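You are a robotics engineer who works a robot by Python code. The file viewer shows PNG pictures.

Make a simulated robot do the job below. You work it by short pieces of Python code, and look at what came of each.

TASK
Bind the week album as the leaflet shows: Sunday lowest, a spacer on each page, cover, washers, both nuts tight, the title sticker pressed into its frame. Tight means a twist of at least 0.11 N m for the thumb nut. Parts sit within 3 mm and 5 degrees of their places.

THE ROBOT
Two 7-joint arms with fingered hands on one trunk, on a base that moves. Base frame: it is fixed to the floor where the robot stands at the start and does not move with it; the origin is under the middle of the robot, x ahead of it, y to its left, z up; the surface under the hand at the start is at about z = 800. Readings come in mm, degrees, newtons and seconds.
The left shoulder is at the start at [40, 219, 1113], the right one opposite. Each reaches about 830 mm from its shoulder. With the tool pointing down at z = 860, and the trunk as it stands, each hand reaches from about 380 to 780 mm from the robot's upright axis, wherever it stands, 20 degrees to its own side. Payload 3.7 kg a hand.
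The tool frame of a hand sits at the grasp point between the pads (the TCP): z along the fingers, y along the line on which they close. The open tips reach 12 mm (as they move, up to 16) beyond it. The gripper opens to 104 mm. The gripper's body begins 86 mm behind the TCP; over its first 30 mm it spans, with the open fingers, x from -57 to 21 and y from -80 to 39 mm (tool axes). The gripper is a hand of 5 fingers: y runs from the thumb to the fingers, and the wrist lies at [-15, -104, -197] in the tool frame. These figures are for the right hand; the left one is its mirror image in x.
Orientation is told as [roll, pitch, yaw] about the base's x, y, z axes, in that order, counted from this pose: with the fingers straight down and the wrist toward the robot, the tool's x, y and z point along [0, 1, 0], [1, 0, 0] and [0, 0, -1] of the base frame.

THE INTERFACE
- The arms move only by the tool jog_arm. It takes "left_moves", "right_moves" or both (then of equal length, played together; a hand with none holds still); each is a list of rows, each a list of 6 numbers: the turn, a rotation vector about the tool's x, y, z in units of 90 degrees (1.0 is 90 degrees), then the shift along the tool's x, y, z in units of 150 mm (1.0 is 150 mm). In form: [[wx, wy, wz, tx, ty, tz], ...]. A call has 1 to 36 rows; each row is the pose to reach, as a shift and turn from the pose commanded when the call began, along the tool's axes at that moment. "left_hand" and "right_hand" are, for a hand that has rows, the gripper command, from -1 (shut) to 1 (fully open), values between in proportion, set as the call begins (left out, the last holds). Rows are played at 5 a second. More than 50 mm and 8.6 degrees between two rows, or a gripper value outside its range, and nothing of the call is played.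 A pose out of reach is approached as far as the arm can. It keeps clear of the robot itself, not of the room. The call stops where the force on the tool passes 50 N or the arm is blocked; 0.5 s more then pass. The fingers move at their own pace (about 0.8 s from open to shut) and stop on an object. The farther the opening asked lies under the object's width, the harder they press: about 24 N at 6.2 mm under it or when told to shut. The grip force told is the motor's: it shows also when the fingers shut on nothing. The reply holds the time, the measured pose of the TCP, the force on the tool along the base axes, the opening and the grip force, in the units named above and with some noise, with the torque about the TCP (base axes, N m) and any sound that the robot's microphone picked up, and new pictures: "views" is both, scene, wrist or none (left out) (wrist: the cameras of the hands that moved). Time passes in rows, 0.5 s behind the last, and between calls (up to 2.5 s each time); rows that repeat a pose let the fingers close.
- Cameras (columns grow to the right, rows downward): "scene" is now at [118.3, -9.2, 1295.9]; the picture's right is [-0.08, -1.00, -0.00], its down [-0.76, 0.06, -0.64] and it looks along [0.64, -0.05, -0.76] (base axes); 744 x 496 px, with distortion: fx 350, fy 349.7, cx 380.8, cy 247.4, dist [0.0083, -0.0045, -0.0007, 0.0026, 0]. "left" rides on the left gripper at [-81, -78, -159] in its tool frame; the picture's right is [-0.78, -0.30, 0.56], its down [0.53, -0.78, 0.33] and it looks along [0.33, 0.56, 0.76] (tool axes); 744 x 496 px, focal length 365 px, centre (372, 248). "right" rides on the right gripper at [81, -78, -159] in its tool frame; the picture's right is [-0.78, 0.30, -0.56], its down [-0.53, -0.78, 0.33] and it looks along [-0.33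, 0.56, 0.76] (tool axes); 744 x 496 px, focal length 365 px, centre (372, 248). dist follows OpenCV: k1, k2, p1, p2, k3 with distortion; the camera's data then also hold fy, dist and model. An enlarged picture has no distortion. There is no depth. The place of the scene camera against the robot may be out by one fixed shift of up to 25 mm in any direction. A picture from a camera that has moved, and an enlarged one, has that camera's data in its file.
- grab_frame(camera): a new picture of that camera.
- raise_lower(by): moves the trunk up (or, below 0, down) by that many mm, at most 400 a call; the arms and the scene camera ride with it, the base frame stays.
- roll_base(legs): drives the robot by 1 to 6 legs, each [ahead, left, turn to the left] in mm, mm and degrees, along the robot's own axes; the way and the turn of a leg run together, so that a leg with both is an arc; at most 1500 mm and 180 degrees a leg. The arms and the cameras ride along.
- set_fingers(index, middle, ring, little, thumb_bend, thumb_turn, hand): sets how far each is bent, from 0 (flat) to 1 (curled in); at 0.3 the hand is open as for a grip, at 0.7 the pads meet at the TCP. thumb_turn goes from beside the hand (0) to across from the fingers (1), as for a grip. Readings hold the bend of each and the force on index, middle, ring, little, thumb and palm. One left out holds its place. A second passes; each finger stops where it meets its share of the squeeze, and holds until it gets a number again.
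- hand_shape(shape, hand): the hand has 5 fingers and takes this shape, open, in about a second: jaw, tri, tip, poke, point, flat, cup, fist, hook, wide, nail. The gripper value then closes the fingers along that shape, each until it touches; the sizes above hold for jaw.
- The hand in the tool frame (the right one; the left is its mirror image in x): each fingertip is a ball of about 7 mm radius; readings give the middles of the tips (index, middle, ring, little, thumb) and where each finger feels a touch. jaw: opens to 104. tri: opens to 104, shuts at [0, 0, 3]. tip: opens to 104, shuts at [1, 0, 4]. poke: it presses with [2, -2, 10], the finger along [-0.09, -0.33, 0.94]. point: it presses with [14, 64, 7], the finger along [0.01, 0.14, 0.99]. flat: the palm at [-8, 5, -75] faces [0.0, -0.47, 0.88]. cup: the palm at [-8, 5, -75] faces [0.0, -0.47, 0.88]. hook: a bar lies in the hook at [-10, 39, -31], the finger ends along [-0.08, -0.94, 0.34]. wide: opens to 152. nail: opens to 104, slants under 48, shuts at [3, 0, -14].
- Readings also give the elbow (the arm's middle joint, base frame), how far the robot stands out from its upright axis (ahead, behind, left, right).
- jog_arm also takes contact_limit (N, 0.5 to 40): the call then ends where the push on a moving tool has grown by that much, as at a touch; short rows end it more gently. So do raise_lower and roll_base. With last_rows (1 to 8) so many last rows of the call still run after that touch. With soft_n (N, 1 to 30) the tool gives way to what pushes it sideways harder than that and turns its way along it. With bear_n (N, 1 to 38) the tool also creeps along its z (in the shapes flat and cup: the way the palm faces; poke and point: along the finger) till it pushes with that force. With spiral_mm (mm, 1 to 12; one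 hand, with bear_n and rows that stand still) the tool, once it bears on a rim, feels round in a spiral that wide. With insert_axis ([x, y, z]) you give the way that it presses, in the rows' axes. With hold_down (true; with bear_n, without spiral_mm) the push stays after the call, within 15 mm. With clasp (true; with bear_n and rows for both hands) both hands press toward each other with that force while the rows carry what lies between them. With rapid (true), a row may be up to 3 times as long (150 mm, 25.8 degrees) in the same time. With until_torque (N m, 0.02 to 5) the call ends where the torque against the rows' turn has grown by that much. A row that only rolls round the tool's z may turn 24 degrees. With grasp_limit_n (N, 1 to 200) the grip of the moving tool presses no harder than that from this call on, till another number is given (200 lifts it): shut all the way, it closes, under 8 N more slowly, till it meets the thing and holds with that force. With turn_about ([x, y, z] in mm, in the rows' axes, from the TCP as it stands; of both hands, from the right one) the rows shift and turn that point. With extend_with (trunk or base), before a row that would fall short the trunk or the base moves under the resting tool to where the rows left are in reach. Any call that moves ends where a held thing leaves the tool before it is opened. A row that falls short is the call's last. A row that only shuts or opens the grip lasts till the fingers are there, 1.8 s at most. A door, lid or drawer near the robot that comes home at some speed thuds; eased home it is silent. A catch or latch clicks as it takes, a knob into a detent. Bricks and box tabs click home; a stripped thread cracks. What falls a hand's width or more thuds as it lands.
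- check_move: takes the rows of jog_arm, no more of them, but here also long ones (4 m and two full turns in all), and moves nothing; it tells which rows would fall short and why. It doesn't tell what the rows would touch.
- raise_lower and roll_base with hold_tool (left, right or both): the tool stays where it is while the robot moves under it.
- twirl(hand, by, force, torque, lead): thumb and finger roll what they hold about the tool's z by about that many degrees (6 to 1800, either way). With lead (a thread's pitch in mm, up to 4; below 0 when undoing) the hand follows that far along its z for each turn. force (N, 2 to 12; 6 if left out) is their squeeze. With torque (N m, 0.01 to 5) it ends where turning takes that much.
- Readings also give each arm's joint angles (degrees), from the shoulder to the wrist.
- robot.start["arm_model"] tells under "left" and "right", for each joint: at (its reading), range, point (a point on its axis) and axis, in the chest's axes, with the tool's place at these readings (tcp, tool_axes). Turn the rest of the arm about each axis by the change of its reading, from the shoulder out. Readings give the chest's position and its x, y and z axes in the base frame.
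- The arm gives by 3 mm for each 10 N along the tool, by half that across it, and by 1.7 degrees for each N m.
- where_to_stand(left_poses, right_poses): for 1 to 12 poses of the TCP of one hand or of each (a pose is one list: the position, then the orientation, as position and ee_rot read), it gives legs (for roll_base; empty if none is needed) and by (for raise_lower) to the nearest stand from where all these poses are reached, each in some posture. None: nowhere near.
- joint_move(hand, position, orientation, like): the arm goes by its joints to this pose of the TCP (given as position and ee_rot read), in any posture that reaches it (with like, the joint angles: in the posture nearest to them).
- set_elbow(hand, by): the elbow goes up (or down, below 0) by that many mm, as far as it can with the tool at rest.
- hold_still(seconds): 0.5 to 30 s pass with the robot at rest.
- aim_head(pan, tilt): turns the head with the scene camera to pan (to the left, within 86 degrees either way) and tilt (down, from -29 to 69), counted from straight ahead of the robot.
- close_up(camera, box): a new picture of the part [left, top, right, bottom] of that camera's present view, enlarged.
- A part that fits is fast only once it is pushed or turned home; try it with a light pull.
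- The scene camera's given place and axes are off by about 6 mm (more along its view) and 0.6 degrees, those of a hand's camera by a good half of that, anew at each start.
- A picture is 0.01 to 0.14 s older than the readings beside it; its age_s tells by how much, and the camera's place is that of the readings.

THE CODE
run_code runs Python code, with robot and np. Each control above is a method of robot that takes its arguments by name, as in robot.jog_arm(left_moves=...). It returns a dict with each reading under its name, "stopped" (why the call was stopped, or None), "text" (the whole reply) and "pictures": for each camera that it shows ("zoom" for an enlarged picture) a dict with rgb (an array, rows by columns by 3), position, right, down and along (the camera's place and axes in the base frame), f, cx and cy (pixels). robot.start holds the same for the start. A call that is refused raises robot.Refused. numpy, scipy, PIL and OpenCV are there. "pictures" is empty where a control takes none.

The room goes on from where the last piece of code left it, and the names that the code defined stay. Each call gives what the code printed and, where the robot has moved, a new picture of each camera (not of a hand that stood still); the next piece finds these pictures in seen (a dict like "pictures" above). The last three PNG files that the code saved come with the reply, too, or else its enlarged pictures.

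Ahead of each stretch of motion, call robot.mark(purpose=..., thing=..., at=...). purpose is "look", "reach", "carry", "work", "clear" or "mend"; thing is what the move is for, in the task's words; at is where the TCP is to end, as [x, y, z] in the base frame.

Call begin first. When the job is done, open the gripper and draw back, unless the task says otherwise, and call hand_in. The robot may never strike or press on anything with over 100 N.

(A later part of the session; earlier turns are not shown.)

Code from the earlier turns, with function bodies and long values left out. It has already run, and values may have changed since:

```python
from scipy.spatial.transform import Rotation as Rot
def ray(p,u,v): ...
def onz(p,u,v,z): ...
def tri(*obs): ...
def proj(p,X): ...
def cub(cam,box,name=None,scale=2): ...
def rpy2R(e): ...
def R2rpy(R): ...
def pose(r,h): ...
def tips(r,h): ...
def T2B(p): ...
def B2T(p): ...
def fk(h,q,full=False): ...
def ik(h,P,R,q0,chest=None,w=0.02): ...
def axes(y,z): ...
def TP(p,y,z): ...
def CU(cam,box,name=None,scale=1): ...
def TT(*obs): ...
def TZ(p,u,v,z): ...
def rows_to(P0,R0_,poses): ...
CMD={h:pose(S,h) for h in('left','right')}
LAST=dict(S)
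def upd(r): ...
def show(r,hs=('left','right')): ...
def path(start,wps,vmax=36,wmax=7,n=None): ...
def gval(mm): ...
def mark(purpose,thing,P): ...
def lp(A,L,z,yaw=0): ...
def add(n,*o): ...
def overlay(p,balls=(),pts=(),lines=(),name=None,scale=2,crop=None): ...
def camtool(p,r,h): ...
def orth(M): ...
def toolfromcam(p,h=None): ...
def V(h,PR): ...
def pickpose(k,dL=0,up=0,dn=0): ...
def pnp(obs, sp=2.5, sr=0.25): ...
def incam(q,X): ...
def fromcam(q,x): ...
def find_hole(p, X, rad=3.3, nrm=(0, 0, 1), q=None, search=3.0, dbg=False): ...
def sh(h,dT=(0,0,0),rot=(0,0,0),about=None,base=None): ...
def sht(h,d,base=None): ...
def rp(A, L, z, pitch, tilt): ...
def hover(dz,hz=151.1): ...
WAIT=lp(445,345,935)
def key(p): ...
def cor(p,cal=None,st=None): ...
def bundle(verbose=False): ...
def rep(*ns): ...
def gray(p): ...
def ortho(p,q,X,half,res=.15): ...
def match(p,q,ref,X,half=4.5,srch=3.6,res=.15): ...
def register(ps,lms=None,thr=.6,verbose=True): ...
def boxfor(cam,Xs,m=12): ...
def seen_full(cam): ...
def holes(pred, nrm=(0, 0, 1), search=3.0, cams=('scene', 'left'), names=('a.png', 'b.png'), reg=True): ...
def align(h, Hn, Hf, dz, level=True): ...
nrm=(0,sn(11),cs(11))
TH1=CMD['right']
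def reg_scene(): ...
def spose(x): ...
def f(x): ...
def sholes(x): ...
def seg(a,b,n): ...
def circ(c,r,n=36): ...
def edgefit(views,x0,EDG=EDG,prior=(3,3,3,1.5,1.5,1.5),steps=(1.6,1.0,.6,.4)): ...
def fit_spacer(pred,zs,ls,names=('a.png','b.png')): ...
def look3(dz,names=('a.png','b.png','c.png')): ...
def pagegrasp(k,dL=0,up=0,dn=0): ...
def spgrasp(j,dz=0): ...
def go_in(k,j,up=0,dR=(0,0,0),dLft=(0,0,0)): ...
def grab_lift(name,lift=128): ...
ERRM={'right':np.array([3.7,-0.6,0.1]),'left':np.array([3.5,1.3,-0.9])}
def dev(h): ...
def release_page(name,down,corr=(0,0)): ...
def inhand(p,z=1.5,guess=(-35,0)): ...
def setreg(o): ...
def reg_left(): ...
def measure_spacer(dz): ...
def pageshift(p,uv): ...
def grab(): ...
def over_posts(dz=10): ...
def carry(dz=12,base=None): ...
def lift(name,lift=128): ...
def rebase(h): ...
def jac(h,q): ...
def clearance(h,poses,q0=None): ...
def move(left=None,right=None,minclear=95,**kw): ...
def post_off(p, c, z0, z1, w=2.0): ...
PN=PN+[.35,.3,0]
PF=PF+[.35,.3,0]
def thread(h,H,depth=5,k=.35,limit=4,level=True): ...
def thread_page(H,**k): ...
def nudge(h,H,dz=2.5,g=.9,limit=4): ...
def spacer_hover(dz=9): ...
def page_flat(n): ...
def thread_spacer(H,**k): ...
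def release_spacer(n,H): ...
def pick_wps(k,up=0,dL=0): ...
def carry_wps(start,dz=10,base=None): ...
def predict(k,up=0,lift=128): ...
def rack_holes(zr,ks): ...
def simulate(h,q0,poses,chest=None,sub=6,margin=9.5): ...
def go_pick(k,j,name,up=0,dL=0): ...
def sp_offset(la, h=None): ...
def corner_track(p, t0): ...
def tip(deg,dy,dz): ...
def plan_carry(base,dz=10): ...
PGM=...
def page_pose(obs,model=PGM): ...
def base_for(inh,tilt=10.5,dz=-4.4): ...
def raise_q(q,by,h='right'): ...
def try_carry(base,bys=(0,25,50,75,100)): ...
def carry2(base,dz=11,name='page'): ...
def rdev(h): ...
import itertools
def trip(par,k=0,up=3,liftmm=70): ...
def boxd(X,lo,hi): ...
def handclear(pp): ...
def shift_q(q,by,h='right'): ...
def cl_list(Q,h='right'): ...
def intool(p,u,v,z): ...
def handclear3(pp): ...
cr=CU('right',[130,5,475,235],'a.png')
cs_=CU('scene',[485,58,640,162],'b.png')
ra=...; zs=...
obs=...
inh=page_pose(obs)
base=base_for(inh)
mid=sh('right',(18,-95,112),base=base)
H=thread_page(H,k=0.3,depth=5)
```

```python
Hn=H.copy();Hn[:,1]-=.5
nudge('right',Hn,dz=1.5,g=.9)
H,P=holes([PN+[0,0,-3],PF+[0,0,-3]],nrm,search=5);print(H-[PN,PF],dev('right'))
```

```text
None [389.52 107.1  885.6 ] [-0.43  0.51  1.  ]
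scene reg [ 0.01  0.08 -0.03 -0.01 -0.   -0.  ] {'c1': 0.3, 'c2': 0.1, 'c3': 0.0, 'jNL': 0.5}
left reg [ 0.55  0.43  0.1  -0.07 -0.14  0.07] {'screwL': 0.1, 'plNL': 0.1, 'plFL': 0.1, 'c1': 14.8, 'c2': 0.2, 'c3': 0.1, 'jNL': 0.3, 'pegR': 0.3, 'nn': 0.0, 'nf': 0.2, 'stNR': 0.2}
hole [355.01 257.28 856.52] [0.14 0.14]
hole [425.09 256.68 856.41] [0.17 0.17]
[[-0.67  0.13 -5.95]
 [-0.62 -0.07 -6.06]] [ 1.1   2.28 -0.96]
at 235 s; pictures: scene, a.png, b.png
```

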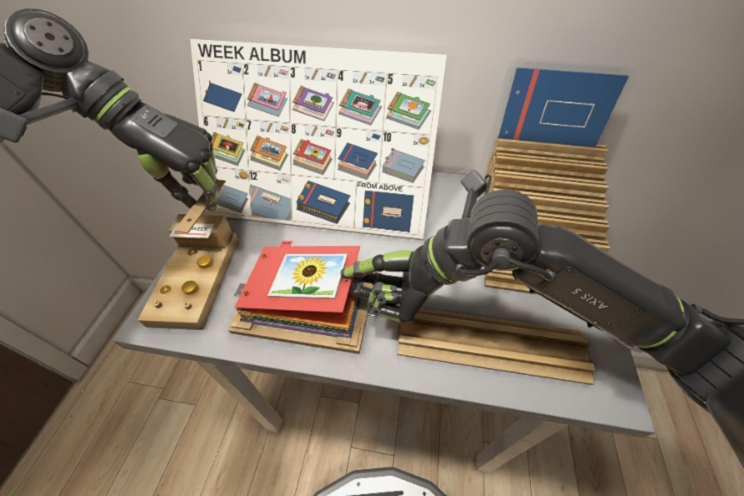

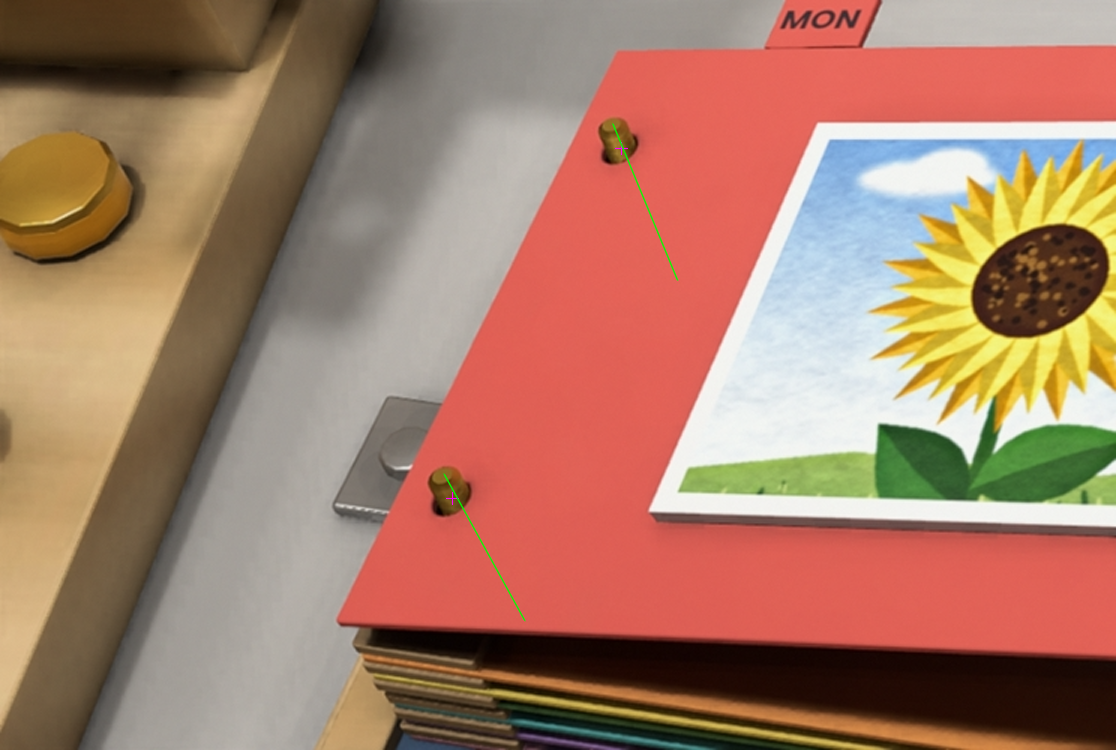

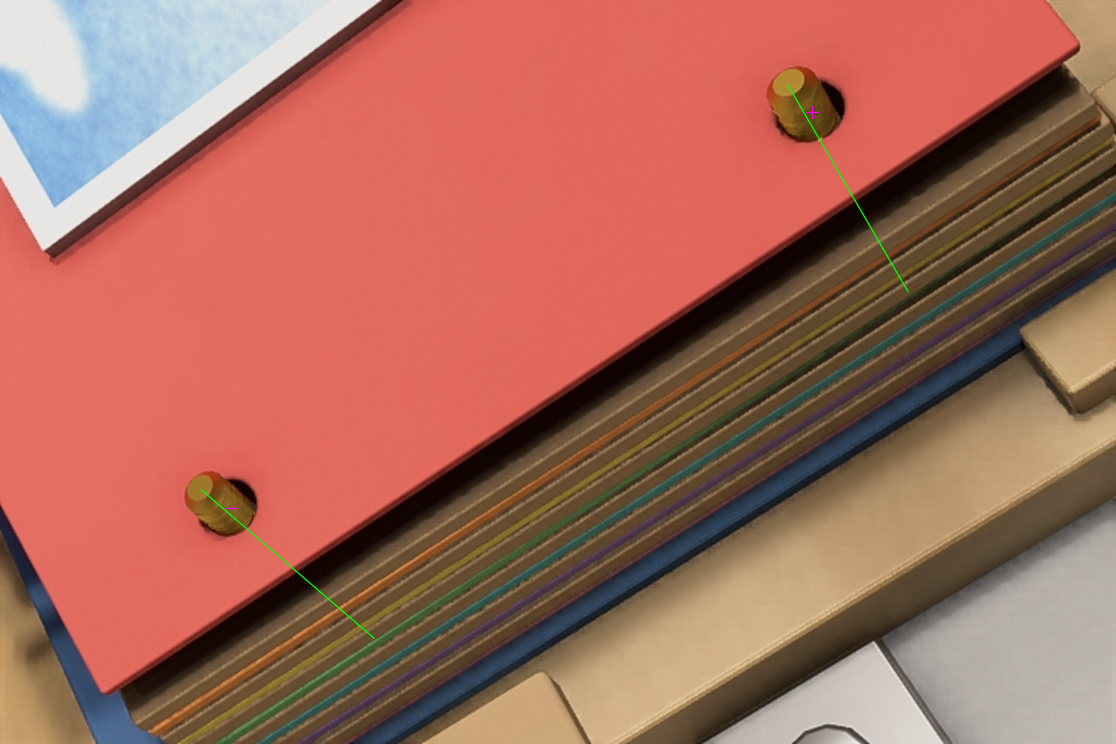

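```python
r=release_page('Monday page',9,(0.5,0));_=look3(-14)
```

```text
None [389.69 108.07 876.8 ] [ 0.19  0.05 -1.1 ] [ 307.05 -331.51  913.7 ]
t 238.3 stopped None chest [1.8, 0.8, 1108.7]
right T [389.85  73.63 880.4 ] err [ 4.64  0.21 -0.06] [-0.42  0.35 -0.32] F [ 0.17 -0.27  0.4 ] M [-0.02 -0.   -0.01] gap 9.0 gf 0.1 [0.1, 0.0, 0.0, 0.1, 0.1, 0.1]
   q [37.9, 42.6, -46.9, 126.1, -110.1, 71.1, -12.0] elb [ 293. -362.  928.] tips [[9.5, 12.1, 4.1], [-9.3, 11.4, 3.8], [-25.1, -7.6, -58.9], [-37.8, -7.6, -65.4], [0.6, -11.2, 2.7]]
  >> left_touch: [[-0.6, 11.4, 3.1], -, -, -, [-1.9, -9.2, 2.1]]
at 238 s; pictures: scene, right, a.png, b.png, c.png
```

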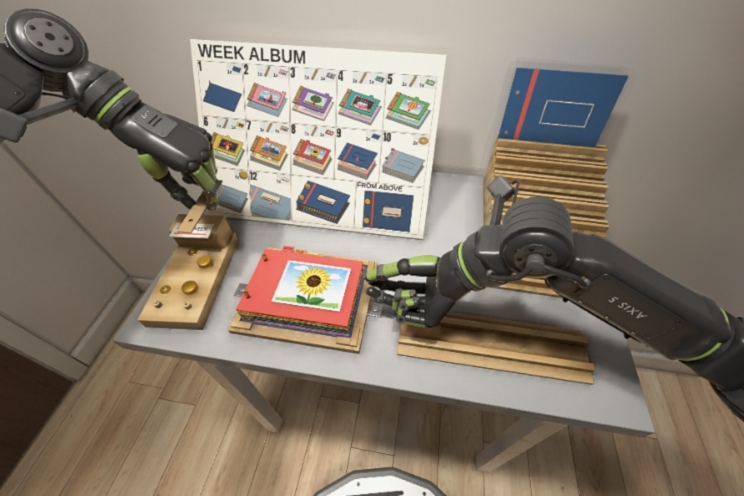

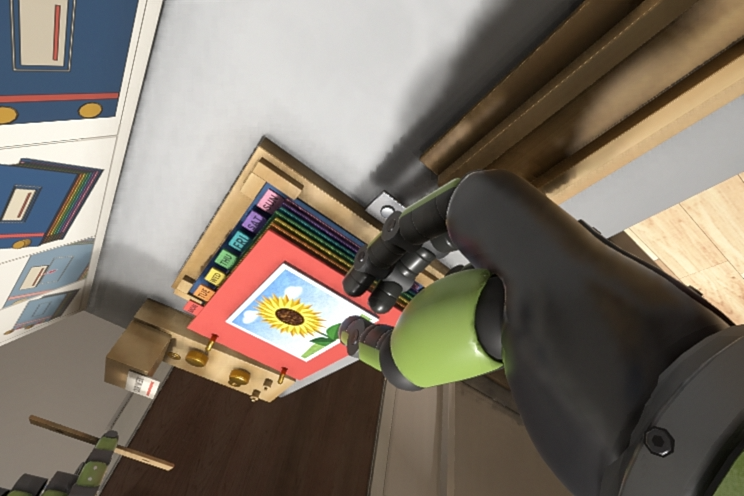

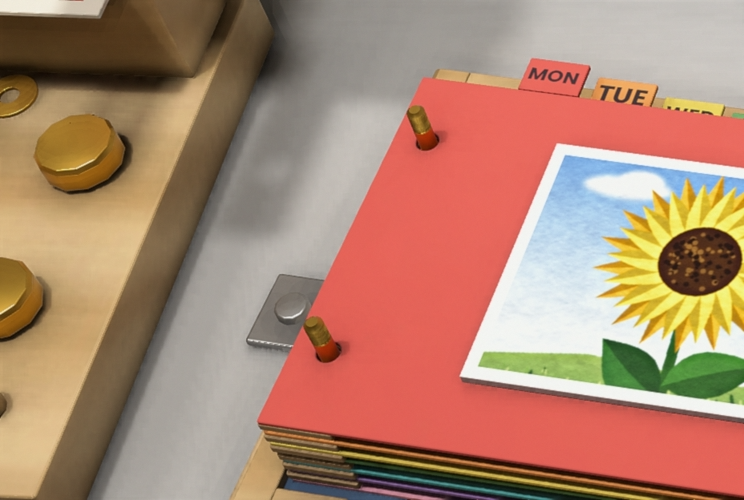

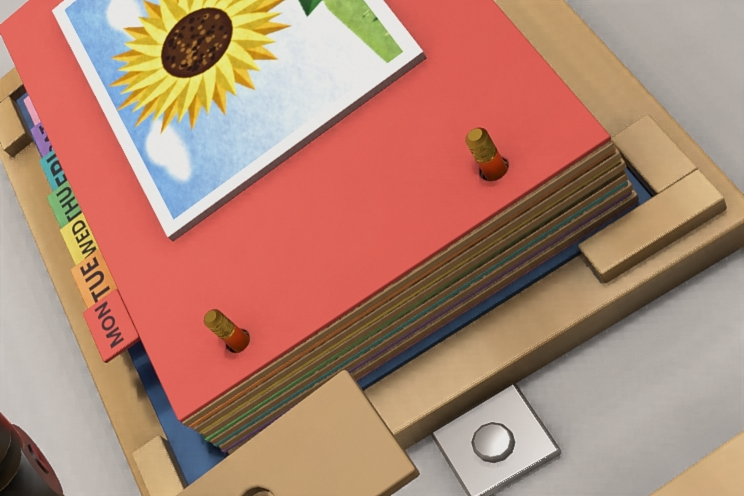

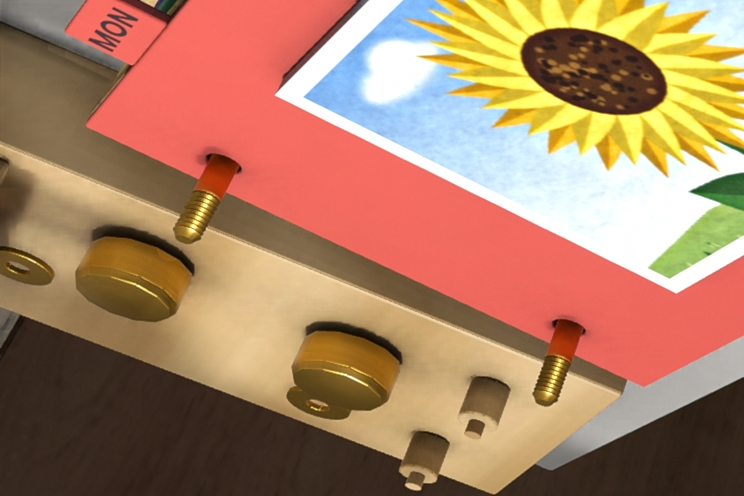

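```python
H=spacer_hover();print(rdev('left'))
```

```text
in hand [0.35 2.69]
None [392.83 258.18 872.2 ]
left reg [-0.26  0.84  0.86 -0.17 -0.09  0.06] {'screwL': 0.2, 'plNL': 0.2, 'c1': 2.0, 'c2': 0.1, 'c3': 0.2, 'jNL': 0.2}
scene reg [ 0.06  0.08 -0.01 -0.01  0.   -0.  ] {'c1': 0.3, 'c2': 0.1, 'c3': 0.1, 'jNL': 0.1}
hole tri [1.79 1.37 9.21] [0.2 0.2] fit [392.51 258.53 871.22  -0.74   0.87   0.1 ] med 0.09
[[1.83 1.32 9.29]
 [1.8  1.84 8.22]]
[ 2.93 -1.15 -0.37]
[ 0.05  0.22 -0.1 ]
at 240 s; pictures: scene, left, c.png, a.png, b.png
```

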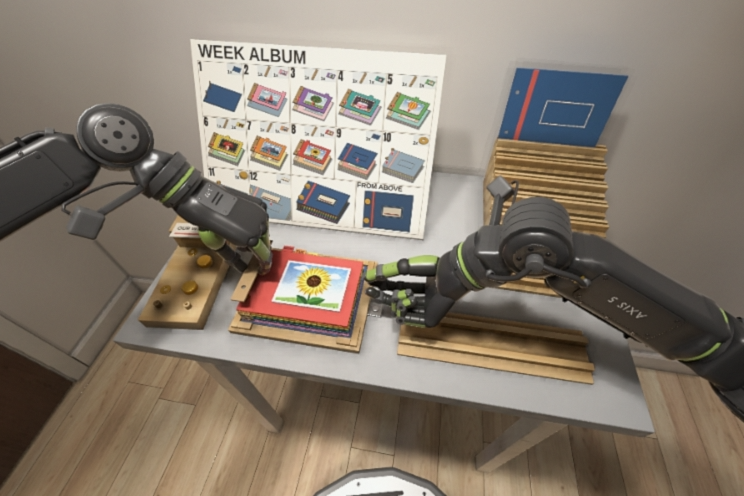

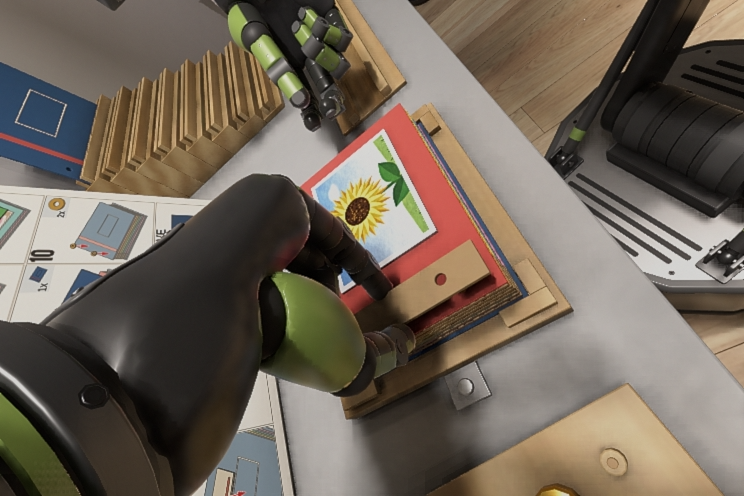

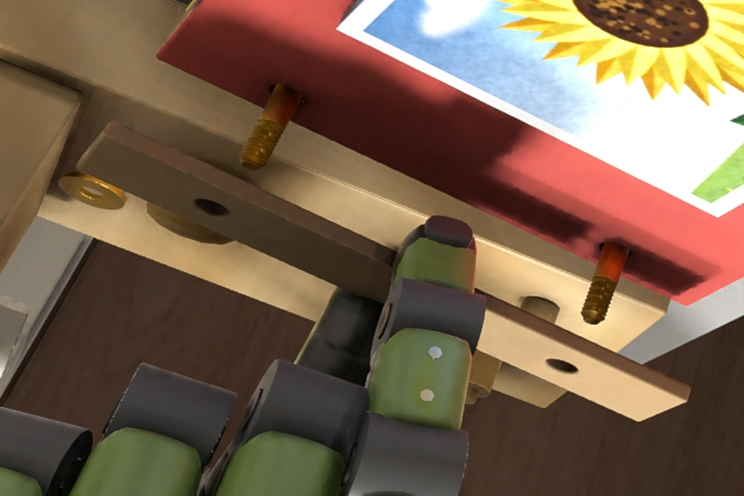

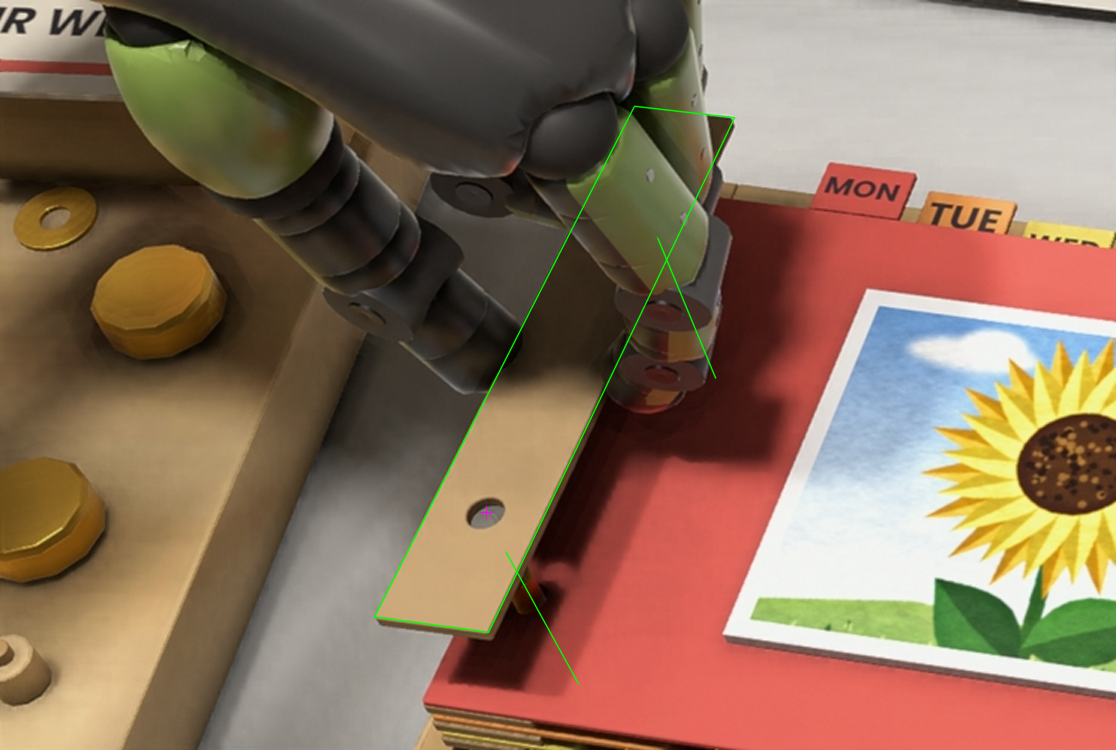

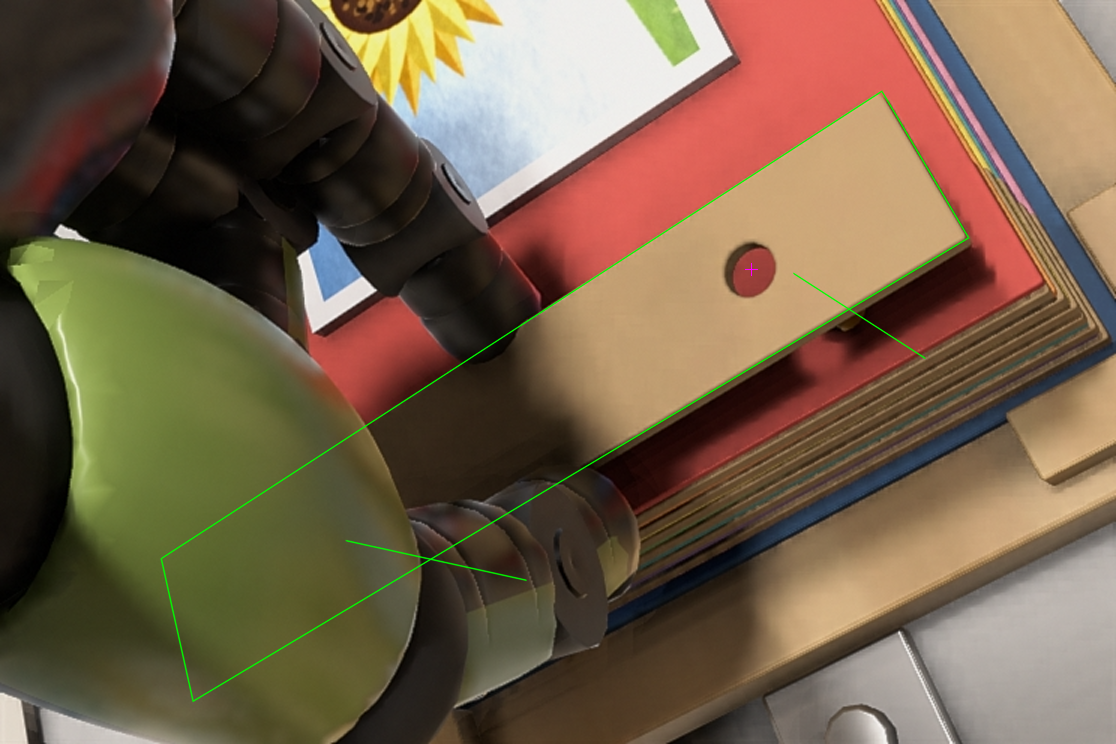

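```python
H=thread_spacer(H,k=.12)
```

```text
shift [-1.47 -1.72  0.  ] yaw -0.43 pitch -0.87 len 70.0
STOP: stopped in row 5 (left hand): the force on the tool changed by as much as was asked; the commanded pose now lies on the row's line, as far along as the tool got
stopped in row 5 (left hand): the force on the tool changed by as much as was asked; the commanded pose now lies on the row's line, as far along as the tool got [389.81 257.04 858.1 ] [ 0.87 -1.02  2.1 ]
left reg [ 0.1  -0.17  1.39  0.01 -0.1  -0.1 ] {'screwL': 0.1, 'plNL': 0.9, 'c2': 0.1, 'c3': 0.5, 'jNL': 1.2}
scene reg [ 0.03  0.09 -0.01 -0.01  0.   -0.  ] {'c1': 0.3, 'c2': 0.1, 'c3': 0.0, 'jNL': 0.2}
hole tri [ 0.37  0.77 -5.11] [0.25 0.25] fit [391.19 257.76 857.57  -0.99  -0.43  -0.22] med 0.05
[[ 0.51  0.74 -5.16]
 [ 0.48  0.88 -4.63]]
[ 0. -0.  0.]
at 242 s; pictures: scene, left, c.png, a.png, b.png
```

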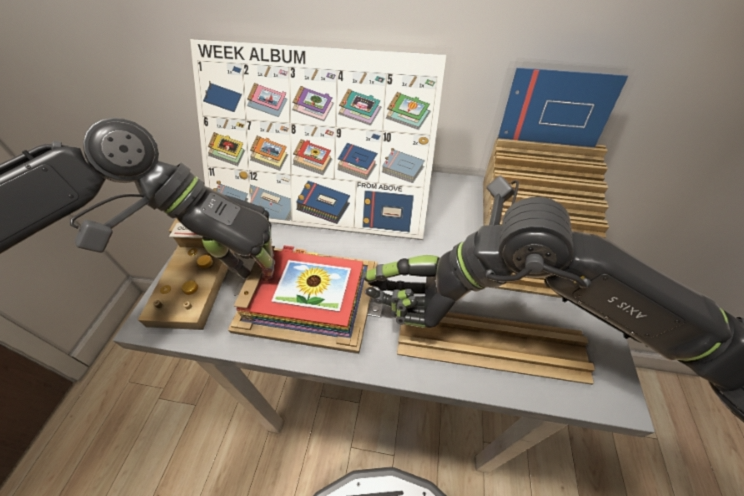

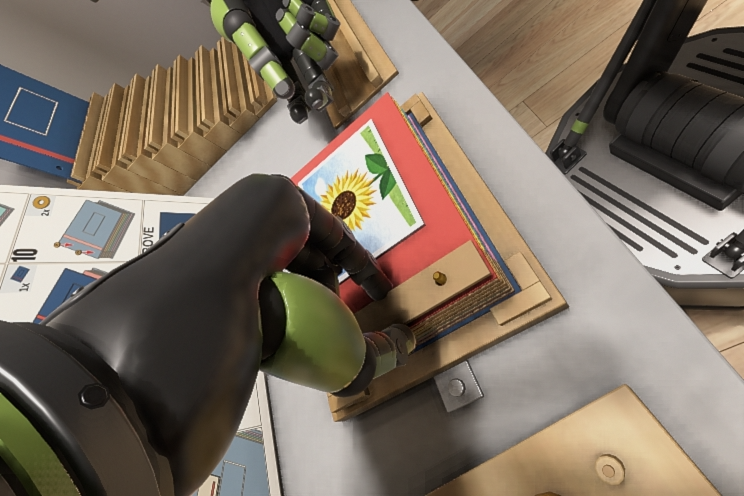

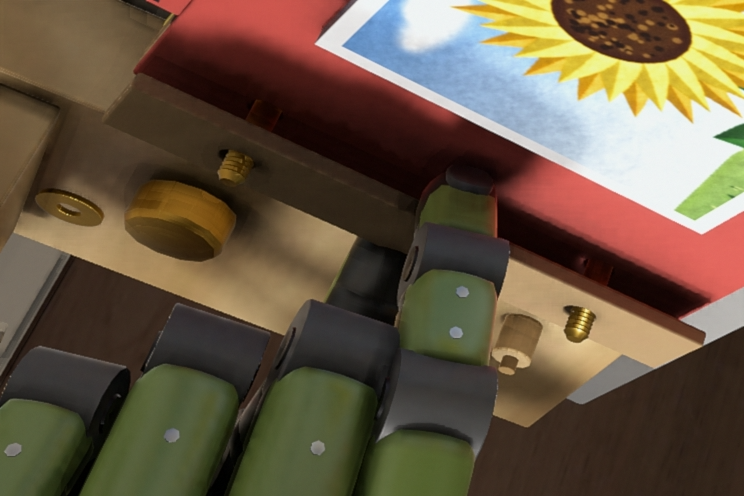

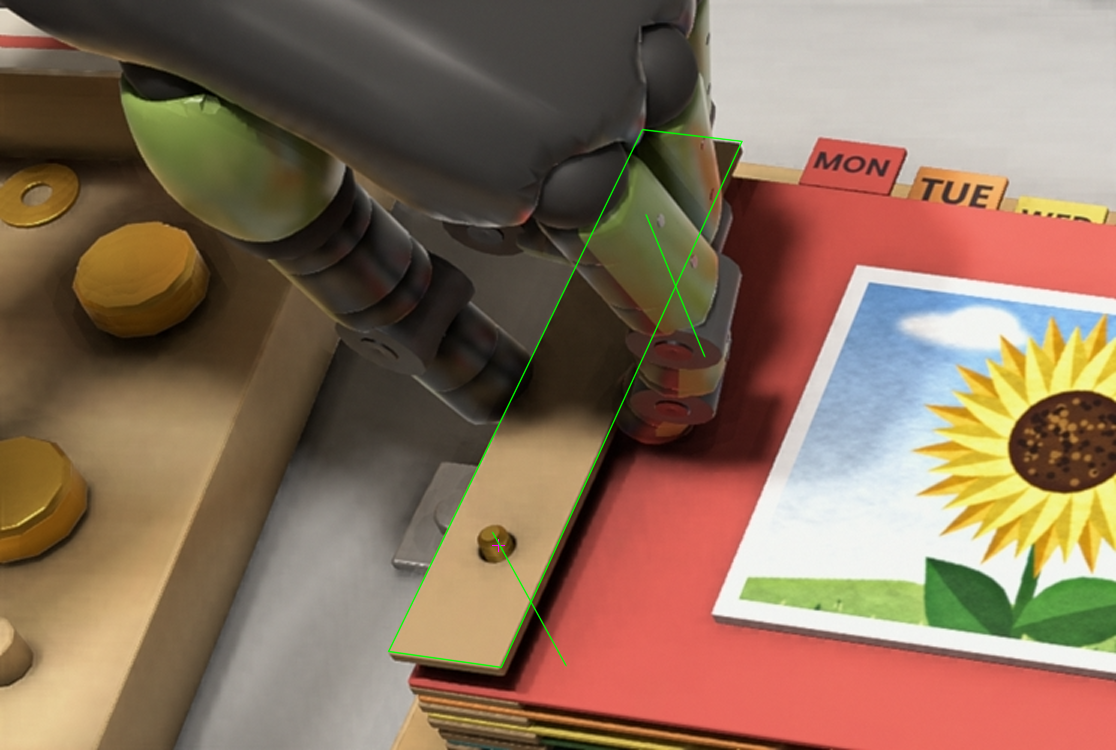

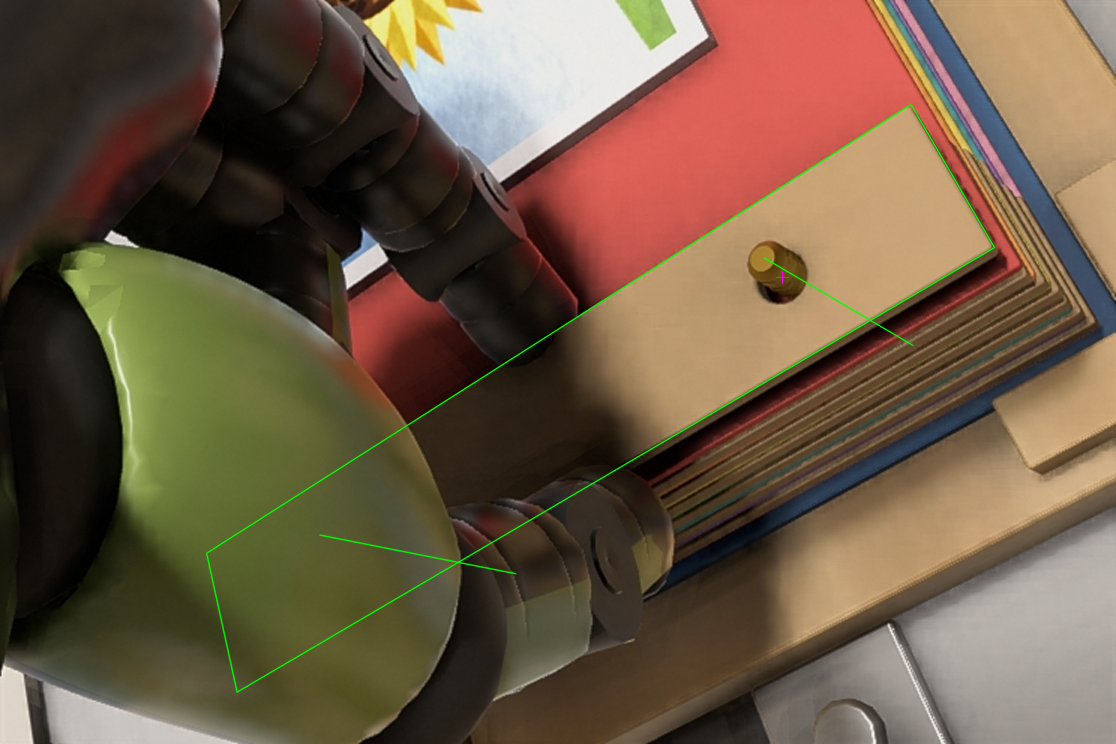

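```python
r=release_spacer(7,H)
```

```text
at 244 s; pictures: scene, left, a.png, c.png
```

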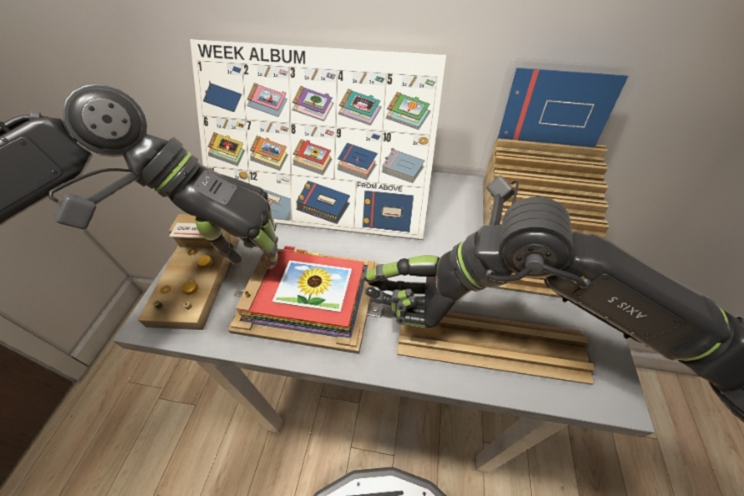

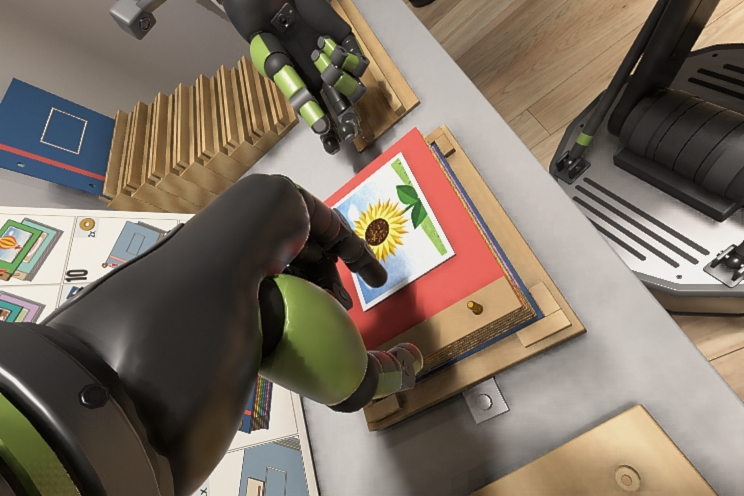

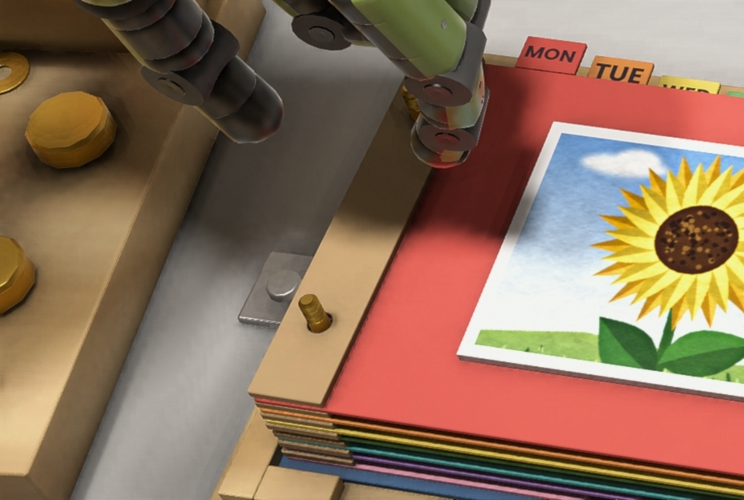

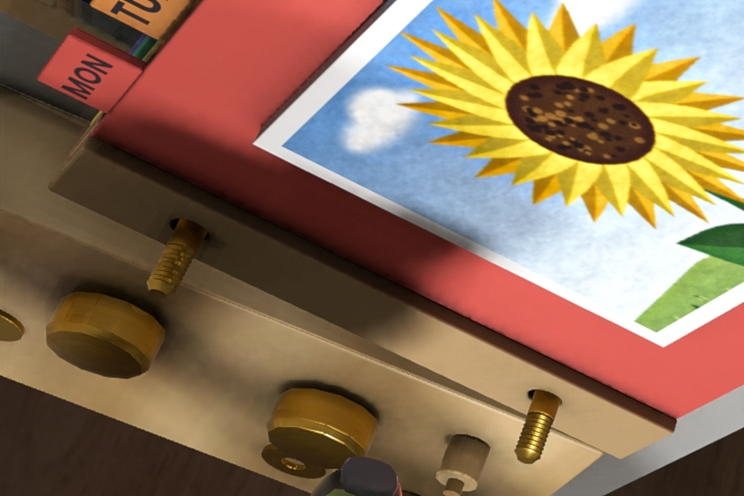

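```python
reg_scene()
w1_=CU('scene',[610,300,744,400],'a.png');w2_=CU('scene',[420,130,520,200],'b.png');w3_=CU('scene',[60,220,200,330],'c.png')
```

```text
scene reg [ 0.03  0.07  0.01 -0.01  0.   -0.  ] {'c1': 0.3, 'c2': 0.1, 'c3': 0.1, 'jNL': 0.0}
at 244 s; pictures: a.png, b.png, c.png
```

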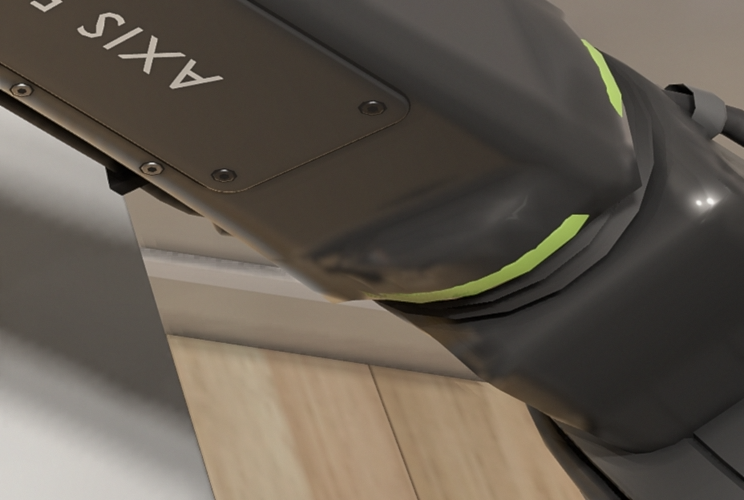

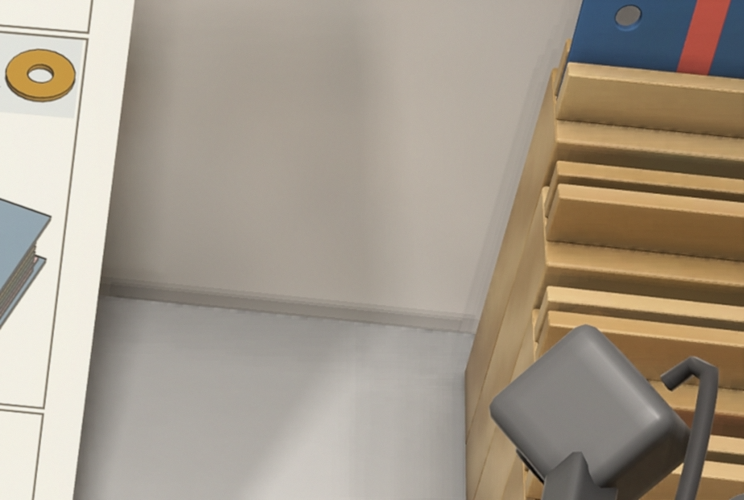

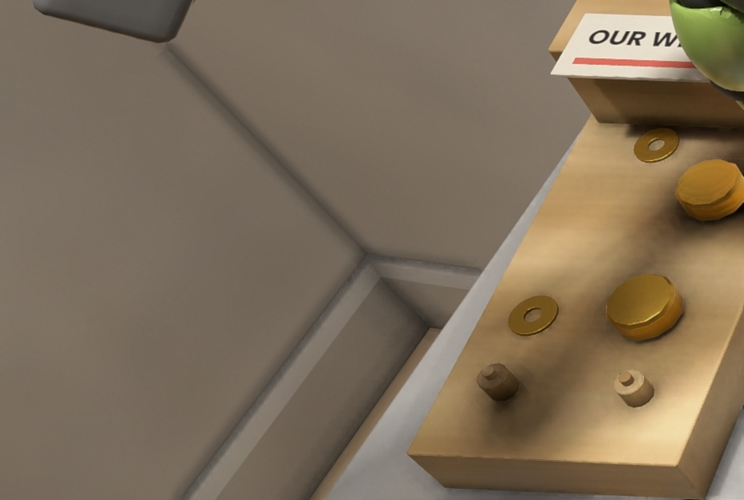

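```python
print('floor/skirting',TZ(w1_,170,335,0),TZ(w1_,480,381,0),TZ(w3_,428,328,0))
for h in (70,80,90,100): print(h,'skirt top front',TZ(w1_,150,278,h),'back',TZ(w1_,145,255,h),TZ(w3_,382,278,h),TZ(w3_,367,257,h))
print('table back edge',TZ(w2_,105,296,802),TZ(w2_,470,334,802))
```

```text
floor/skirting [ 749.67 -839.92    0.  ] [  749.17 -1054.52     0.  ] [ 759.36 1171.11    0.  ]
70 skirt top front [ 757.23 -791.53   70.  ] back [ 774.97 -792.98   70.  ] [ 767.8  1182.77   70.  ] [ 787.21 1210.87   70.  ]
80 skirt top front [ 752.  -784.9   80. ] back [ 769.59 -786.33   80.  ] [ 762.48 1173.29   80.  ] [ 781.73 1201.16   80.  ]
90 skirt top front [ 746.76 -778.27   90.  ] back [ 764.21 -779.69   90.  ] [ 757.15 1163.8    90.  ] [ 776.25 1191.44   90.  ]
100 skirt top front [ 741.52 -771.63  100.  ] back [ 758.83 -773.04  100.  ] [ 751.83 1154.31  100.  ] [ 770.77 1181.72  100.  ]
table back edge [751.65   5.43 802.  ] [ 750.86 -106.25  802.  ]
at 244 s; pictures: none, as the robot has not moved
```

```python
h1=CU('scene',[355,225,505,335],'a.png');h2=CU('right',[320,150,560,320],'b.png');h3=CU('left',[220,10,460,170],'c.png')
```

```text
at 244 s; pictures: a.png, b.png, c.png
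```

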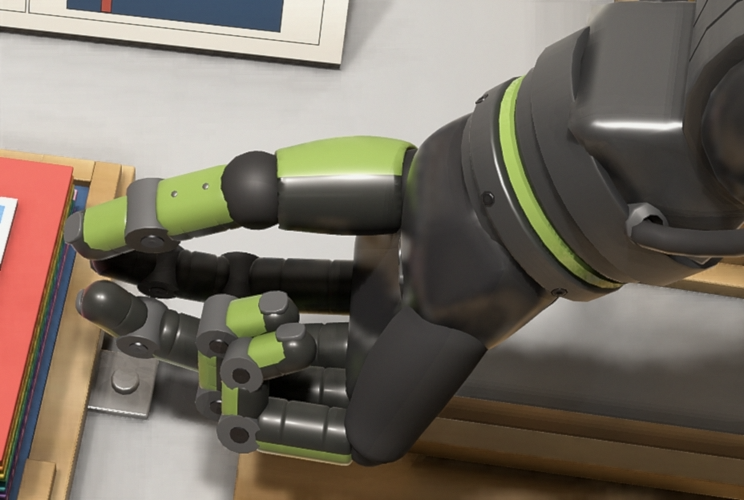

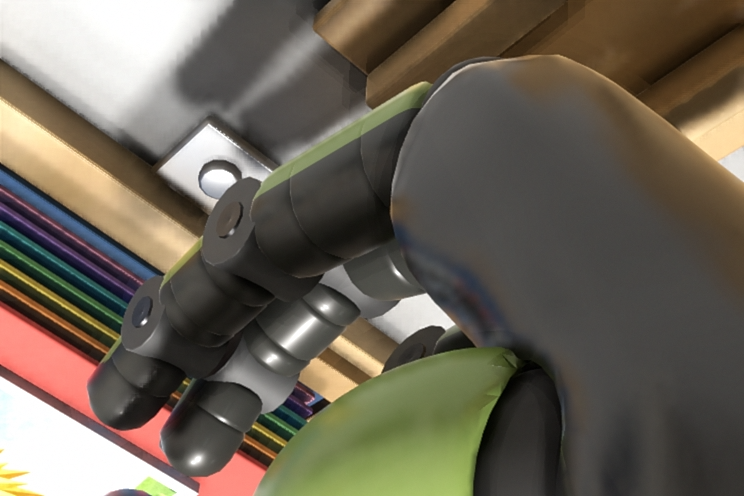

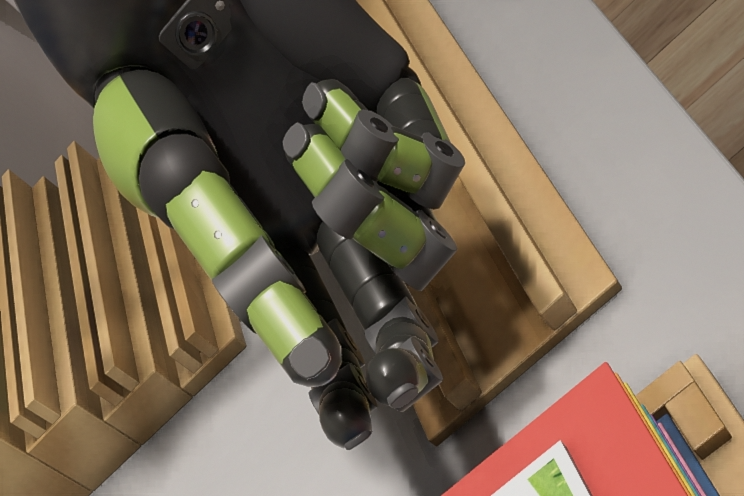

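```python
Pc,Rc=toolfromcam(h2)
def onx(u,v,x):
    o,d=ray(cor(h2),u,v);o=Rc.T@(o-Pc);d=Rc.T@d;return (o+d*(x-o[0])/d[0]).round(1)
for x in (17,20): print(x,'DIP',onx(142,311,x),'PIP',onx(229,218,x),'PIPout',onx(248,178,x),'prox back',onx(420,83,x-4),'MCP',onx(490,58,x-4))
for o in [((h1,141,345),(h3,430,372)),((h1,240,437),(h3,445,150)),((h1,240,376),(h3,378,125)),((h1,213,405),(h3,435,228))]:
    X,e=TT(*o);print(Rc.T@(T2B(X)-Pc),e)
def covgrasp(yaw=0,dL=0,up=0,inside=9):
    R=rp(0,0,0,8.7,0)[1];c=T2B([721.6,-274.5,974.2]);Rz=Rot.from_rotvec(-np.radians(yaw)*R[:,0]*(1 if R[2,0]>0 else -1)).as_matrix()
    return (c+R@np.array([up,0,inside])+Rz@R@np.array([0,0,dL])-T2B(ERRM['right']),Rz@R)
for yaw in (0,6,10,14):
    g=covgrasp(yaw);print(yaw,B2T(g[0]),B2T(g[1][:,2]).round(2))
    for q0 in ([40,40,10,40,-77,77,-165],):
        q,e,el=ik('right',*g,np.array(q0,float),chest=(np.array(LAST['chest position']),np.array(LAST['chest axes']).T));print('  ',q.round(),round(e,2),B2T(el).round())
```

```text
17 DIP [ 17.   19.7 -11.4] PIP [ 17.   31.3 -31.5] PIPout [ 17.   39.5 -33.2] prox back [ 13.   42.5 -68.1] MCP [ 13.   37.9 -81.9]
20 DIP [ 20.   14.9 -18.5] PIP [ 20.   26.  -37.6] PIPout [ 20.   33.8 -39.2] prox back [ 16.   37.  -72.2] MCP [ 16.   32.6 -85.4]
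[-13.47  28.51  -5.29] [1.03 1.03]
[-52.78  12.07 -45.44] [0.44 0.44]
[-44.28  -7.52 -47.49] [0.41 0.41]
[-38.31  19.27 -34.2 ] [0.2 0.2]
0 [ 717.9 -264.9  974.1] [-0.  1.  0.]
   [  54.   40.    2.   31.  -75.   74. -170.] 0.0 [ 341. -351.  984.]
6 [ 717.9 -264.9  974.1] [ 0.1   0.99 -0.02]
   [  44.   40.    7.   47.  -79.   66. -161.] 0.0 [ 316. -357.  949.]
10 [ 717.9 -264.9  974.1] [ 0.17  0.98 -0.03]
   [  39.   40.    8.   55.  -80.   60. -156.] 0.0 [ 301. -361.  935.]
14 [ 717.9 -264.9  974.1] [ 0.24  0.97 -0.04]
   [  35.   40.    8.   61.  -82.   54. -151.] 0.0 [ 287. -368.  925.]
at 244 s; pictures: none, as the robot has not moved
```

```python
print('front rail',TT((cs_,573,440),(cr,531,272)),'back rail',TT((cs_,569,423),(cr,538,248)))
def covpose(dL=0,up=2,yaw=8,inside=9):
    g=covgrasp(yaw,0,up,inside);return (g[0]+T2B([0,dL,0]),g[1])
g=covpose(-32);A,L,z=B2T(g[0])
HQ=np.array([[9,12+7,4],[-13,38,-5],[13,40,-33],[-13,45,-30],[13,43,-68],[-13,43,-68],[20,41,-100],[-58,41,-100],[-38,28,-34],[-53,21,-45]],float)
w1=[rp(400,-45,918,82,8)];pa=path(CMD['right'],w1);c1,Q1,E1=clearance('right',pa)
w2=[rp(480,-240,965,38,3),(covpose(-65)[0]+T2B([-70,0,4]),Rot.from_rotvec(np.radians(T2B([0,4,0]))).as_matrix()@g[1]),(covpose(-48)[0]+T2B([-16,0,0]),g[1]),g]
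pb=path(w1[-1],w2)+path(g,[covpose(0)])
print('max A',max(B2T(P+HQ@R.T)[:,0].max() for P,R in pb)+3.7)
for by in (0,-50,-70,-90):
    q=shift_q(Q1[-1],by) if by else Q1[-1];c,Q,E=clearance('right',pb,q);print(by,round(c),Q[:,1].max().round(),np.abs(np.diff(np.vstack([Q1,q,Q]),axis=0)).sum().round(),Q[-1].round(),E[-1].round())
print(np.round([B2T(x[0]) for x in pb]))
```

```text
front rail (array([ 709.66, -293.39,  921.08]), array([0.1, 0.1])) back rail (array([ 720.16, -294.19,  921.22]), array([0.32, 0.32]))
max A 759.8583051434437
0 213 103.0 1169.0 [  45.   54.  -29.   51.  -41.   49. -168.] [ 295. -412.  989.]
-50 149 70.0 689.0 [  41.   40.    7.   51.  -79.   63. -158.] [ 308. -360.  942.]
-70 149 63.0 667.0 [  41.   40.    7.   51.  -79.   63. -158.] [ 309. -360.  942.]
-90 146 57.0 658.0 [  41.   39.    9.   51.  -81.   64. -158.] [ 310. -357.  941.]
[[ 403.  -59.  922.]
 [ 410.  -83.  928.]
 [ 420. -113.  936.]
 [ 432. -144.  944.]
 [ 445. -174.  951.]
 [ 460. -204.  958.]
 [ 477. -235.  964.]
 [ 498. -263.  969.]
 [ 524. -287.  972.]
 [ 554. -306.  975.]
 [ 585. -322.  978.]
 [ 620. -331.  979.]
 [ 655. -328.  980.]
 [ 689. -318.  977.]
 [ 710. -307.  976.]
 [ 718. -297.  976.]
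 [ 718. -286.  976.]
 [ 718. -276.  976.]
 [ 718. -265.  976.]]
at 244 s; pictures: none, as the robot has not moved
```

```python
mark('reach','cover',covpose(0)[0])
r=move(left=[lp(410,295,922),WAIT],right=w1,rg=12,views='wrist',quiet=True);print(r['stopped'],r['right_joint angles'],B2T(r['right_elbow']))
r=upd(robot.set_elbow(hand='right',by=-70));print(r['stopped'],r['right_joint angles'],B2T(r['right_elbow']))
b=path(CMD['right'],w2);c,Q,E=clearance('right',b);print(c,Q[:,1].max(),Q[-1].round(),E[-1].round())
t=robot.check_move(right_moves=rows_to(*CMD['right'],b))['text'];print(t.split('\n')[0])
if 'every row' in t and Q[:,1].max()<80 and c>95:
    r=move(right=w2,views='both')
    reg_scene();ra=CU('right',[130,170,460,390],'a.png');zs=CU('scene',[485,50,695,190],'c.png');print(dev('right'))
```

```text
None [25.2, 70.6, -31.0, 132.0, -90.8, 55.7, -32.8] [ 225.21 -476.72 1013.3 ]
None [13.1, 57.6, -12.7, 132.0, -95.8, 70.4, -33.9] [ 209.96 -447.51  948.9 ]
163.48886063892485 63.01807361387509 [  45.   42.    7.   43.  -77.   67. -162.] [ 315. -369.  959.]
every row is in reach
t 251.0 stopped None chest [0.7, 0.1, 1109.6]
right T [ 719.03 -303.03  977.2 ] err [ 0.82 -6.13  1.12] [-0.33  0.34 -0.75] F [-8.21 -2.62 -0.7 ] M [-0.05  0.15 -0.37] gap 10.7 gf 0.0 [0.0, 7.9, 0.0, 0.0, 0.0, 0.1]
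   q [44.1, 43.5, 5.4, 44.6, -75.8, 65.3, -161.3] elb [ 313. -377.  961.] tips [[9.2, 13.2, 4.2], [-8.6, 10.5, 2.4], [-25.2, -7.5, -54.4], [-36.6, -7.2, -61.7], [-0.1, -13.6, 2.1]]
  >> right_touch: [-, [-7.1, 47.8, -29.2], -, -, -]
scene reg [ 0.04  0.1  -0.01 -0.01  0.   -0.  ] {'c1': 0.3, 'c2': 0.2, 'c3': 0.1, 'jNL': 0.1}
[-2.88 -5.53  1.02]
at 251 s; pictures: scene, right, left, a.png, c.png
```

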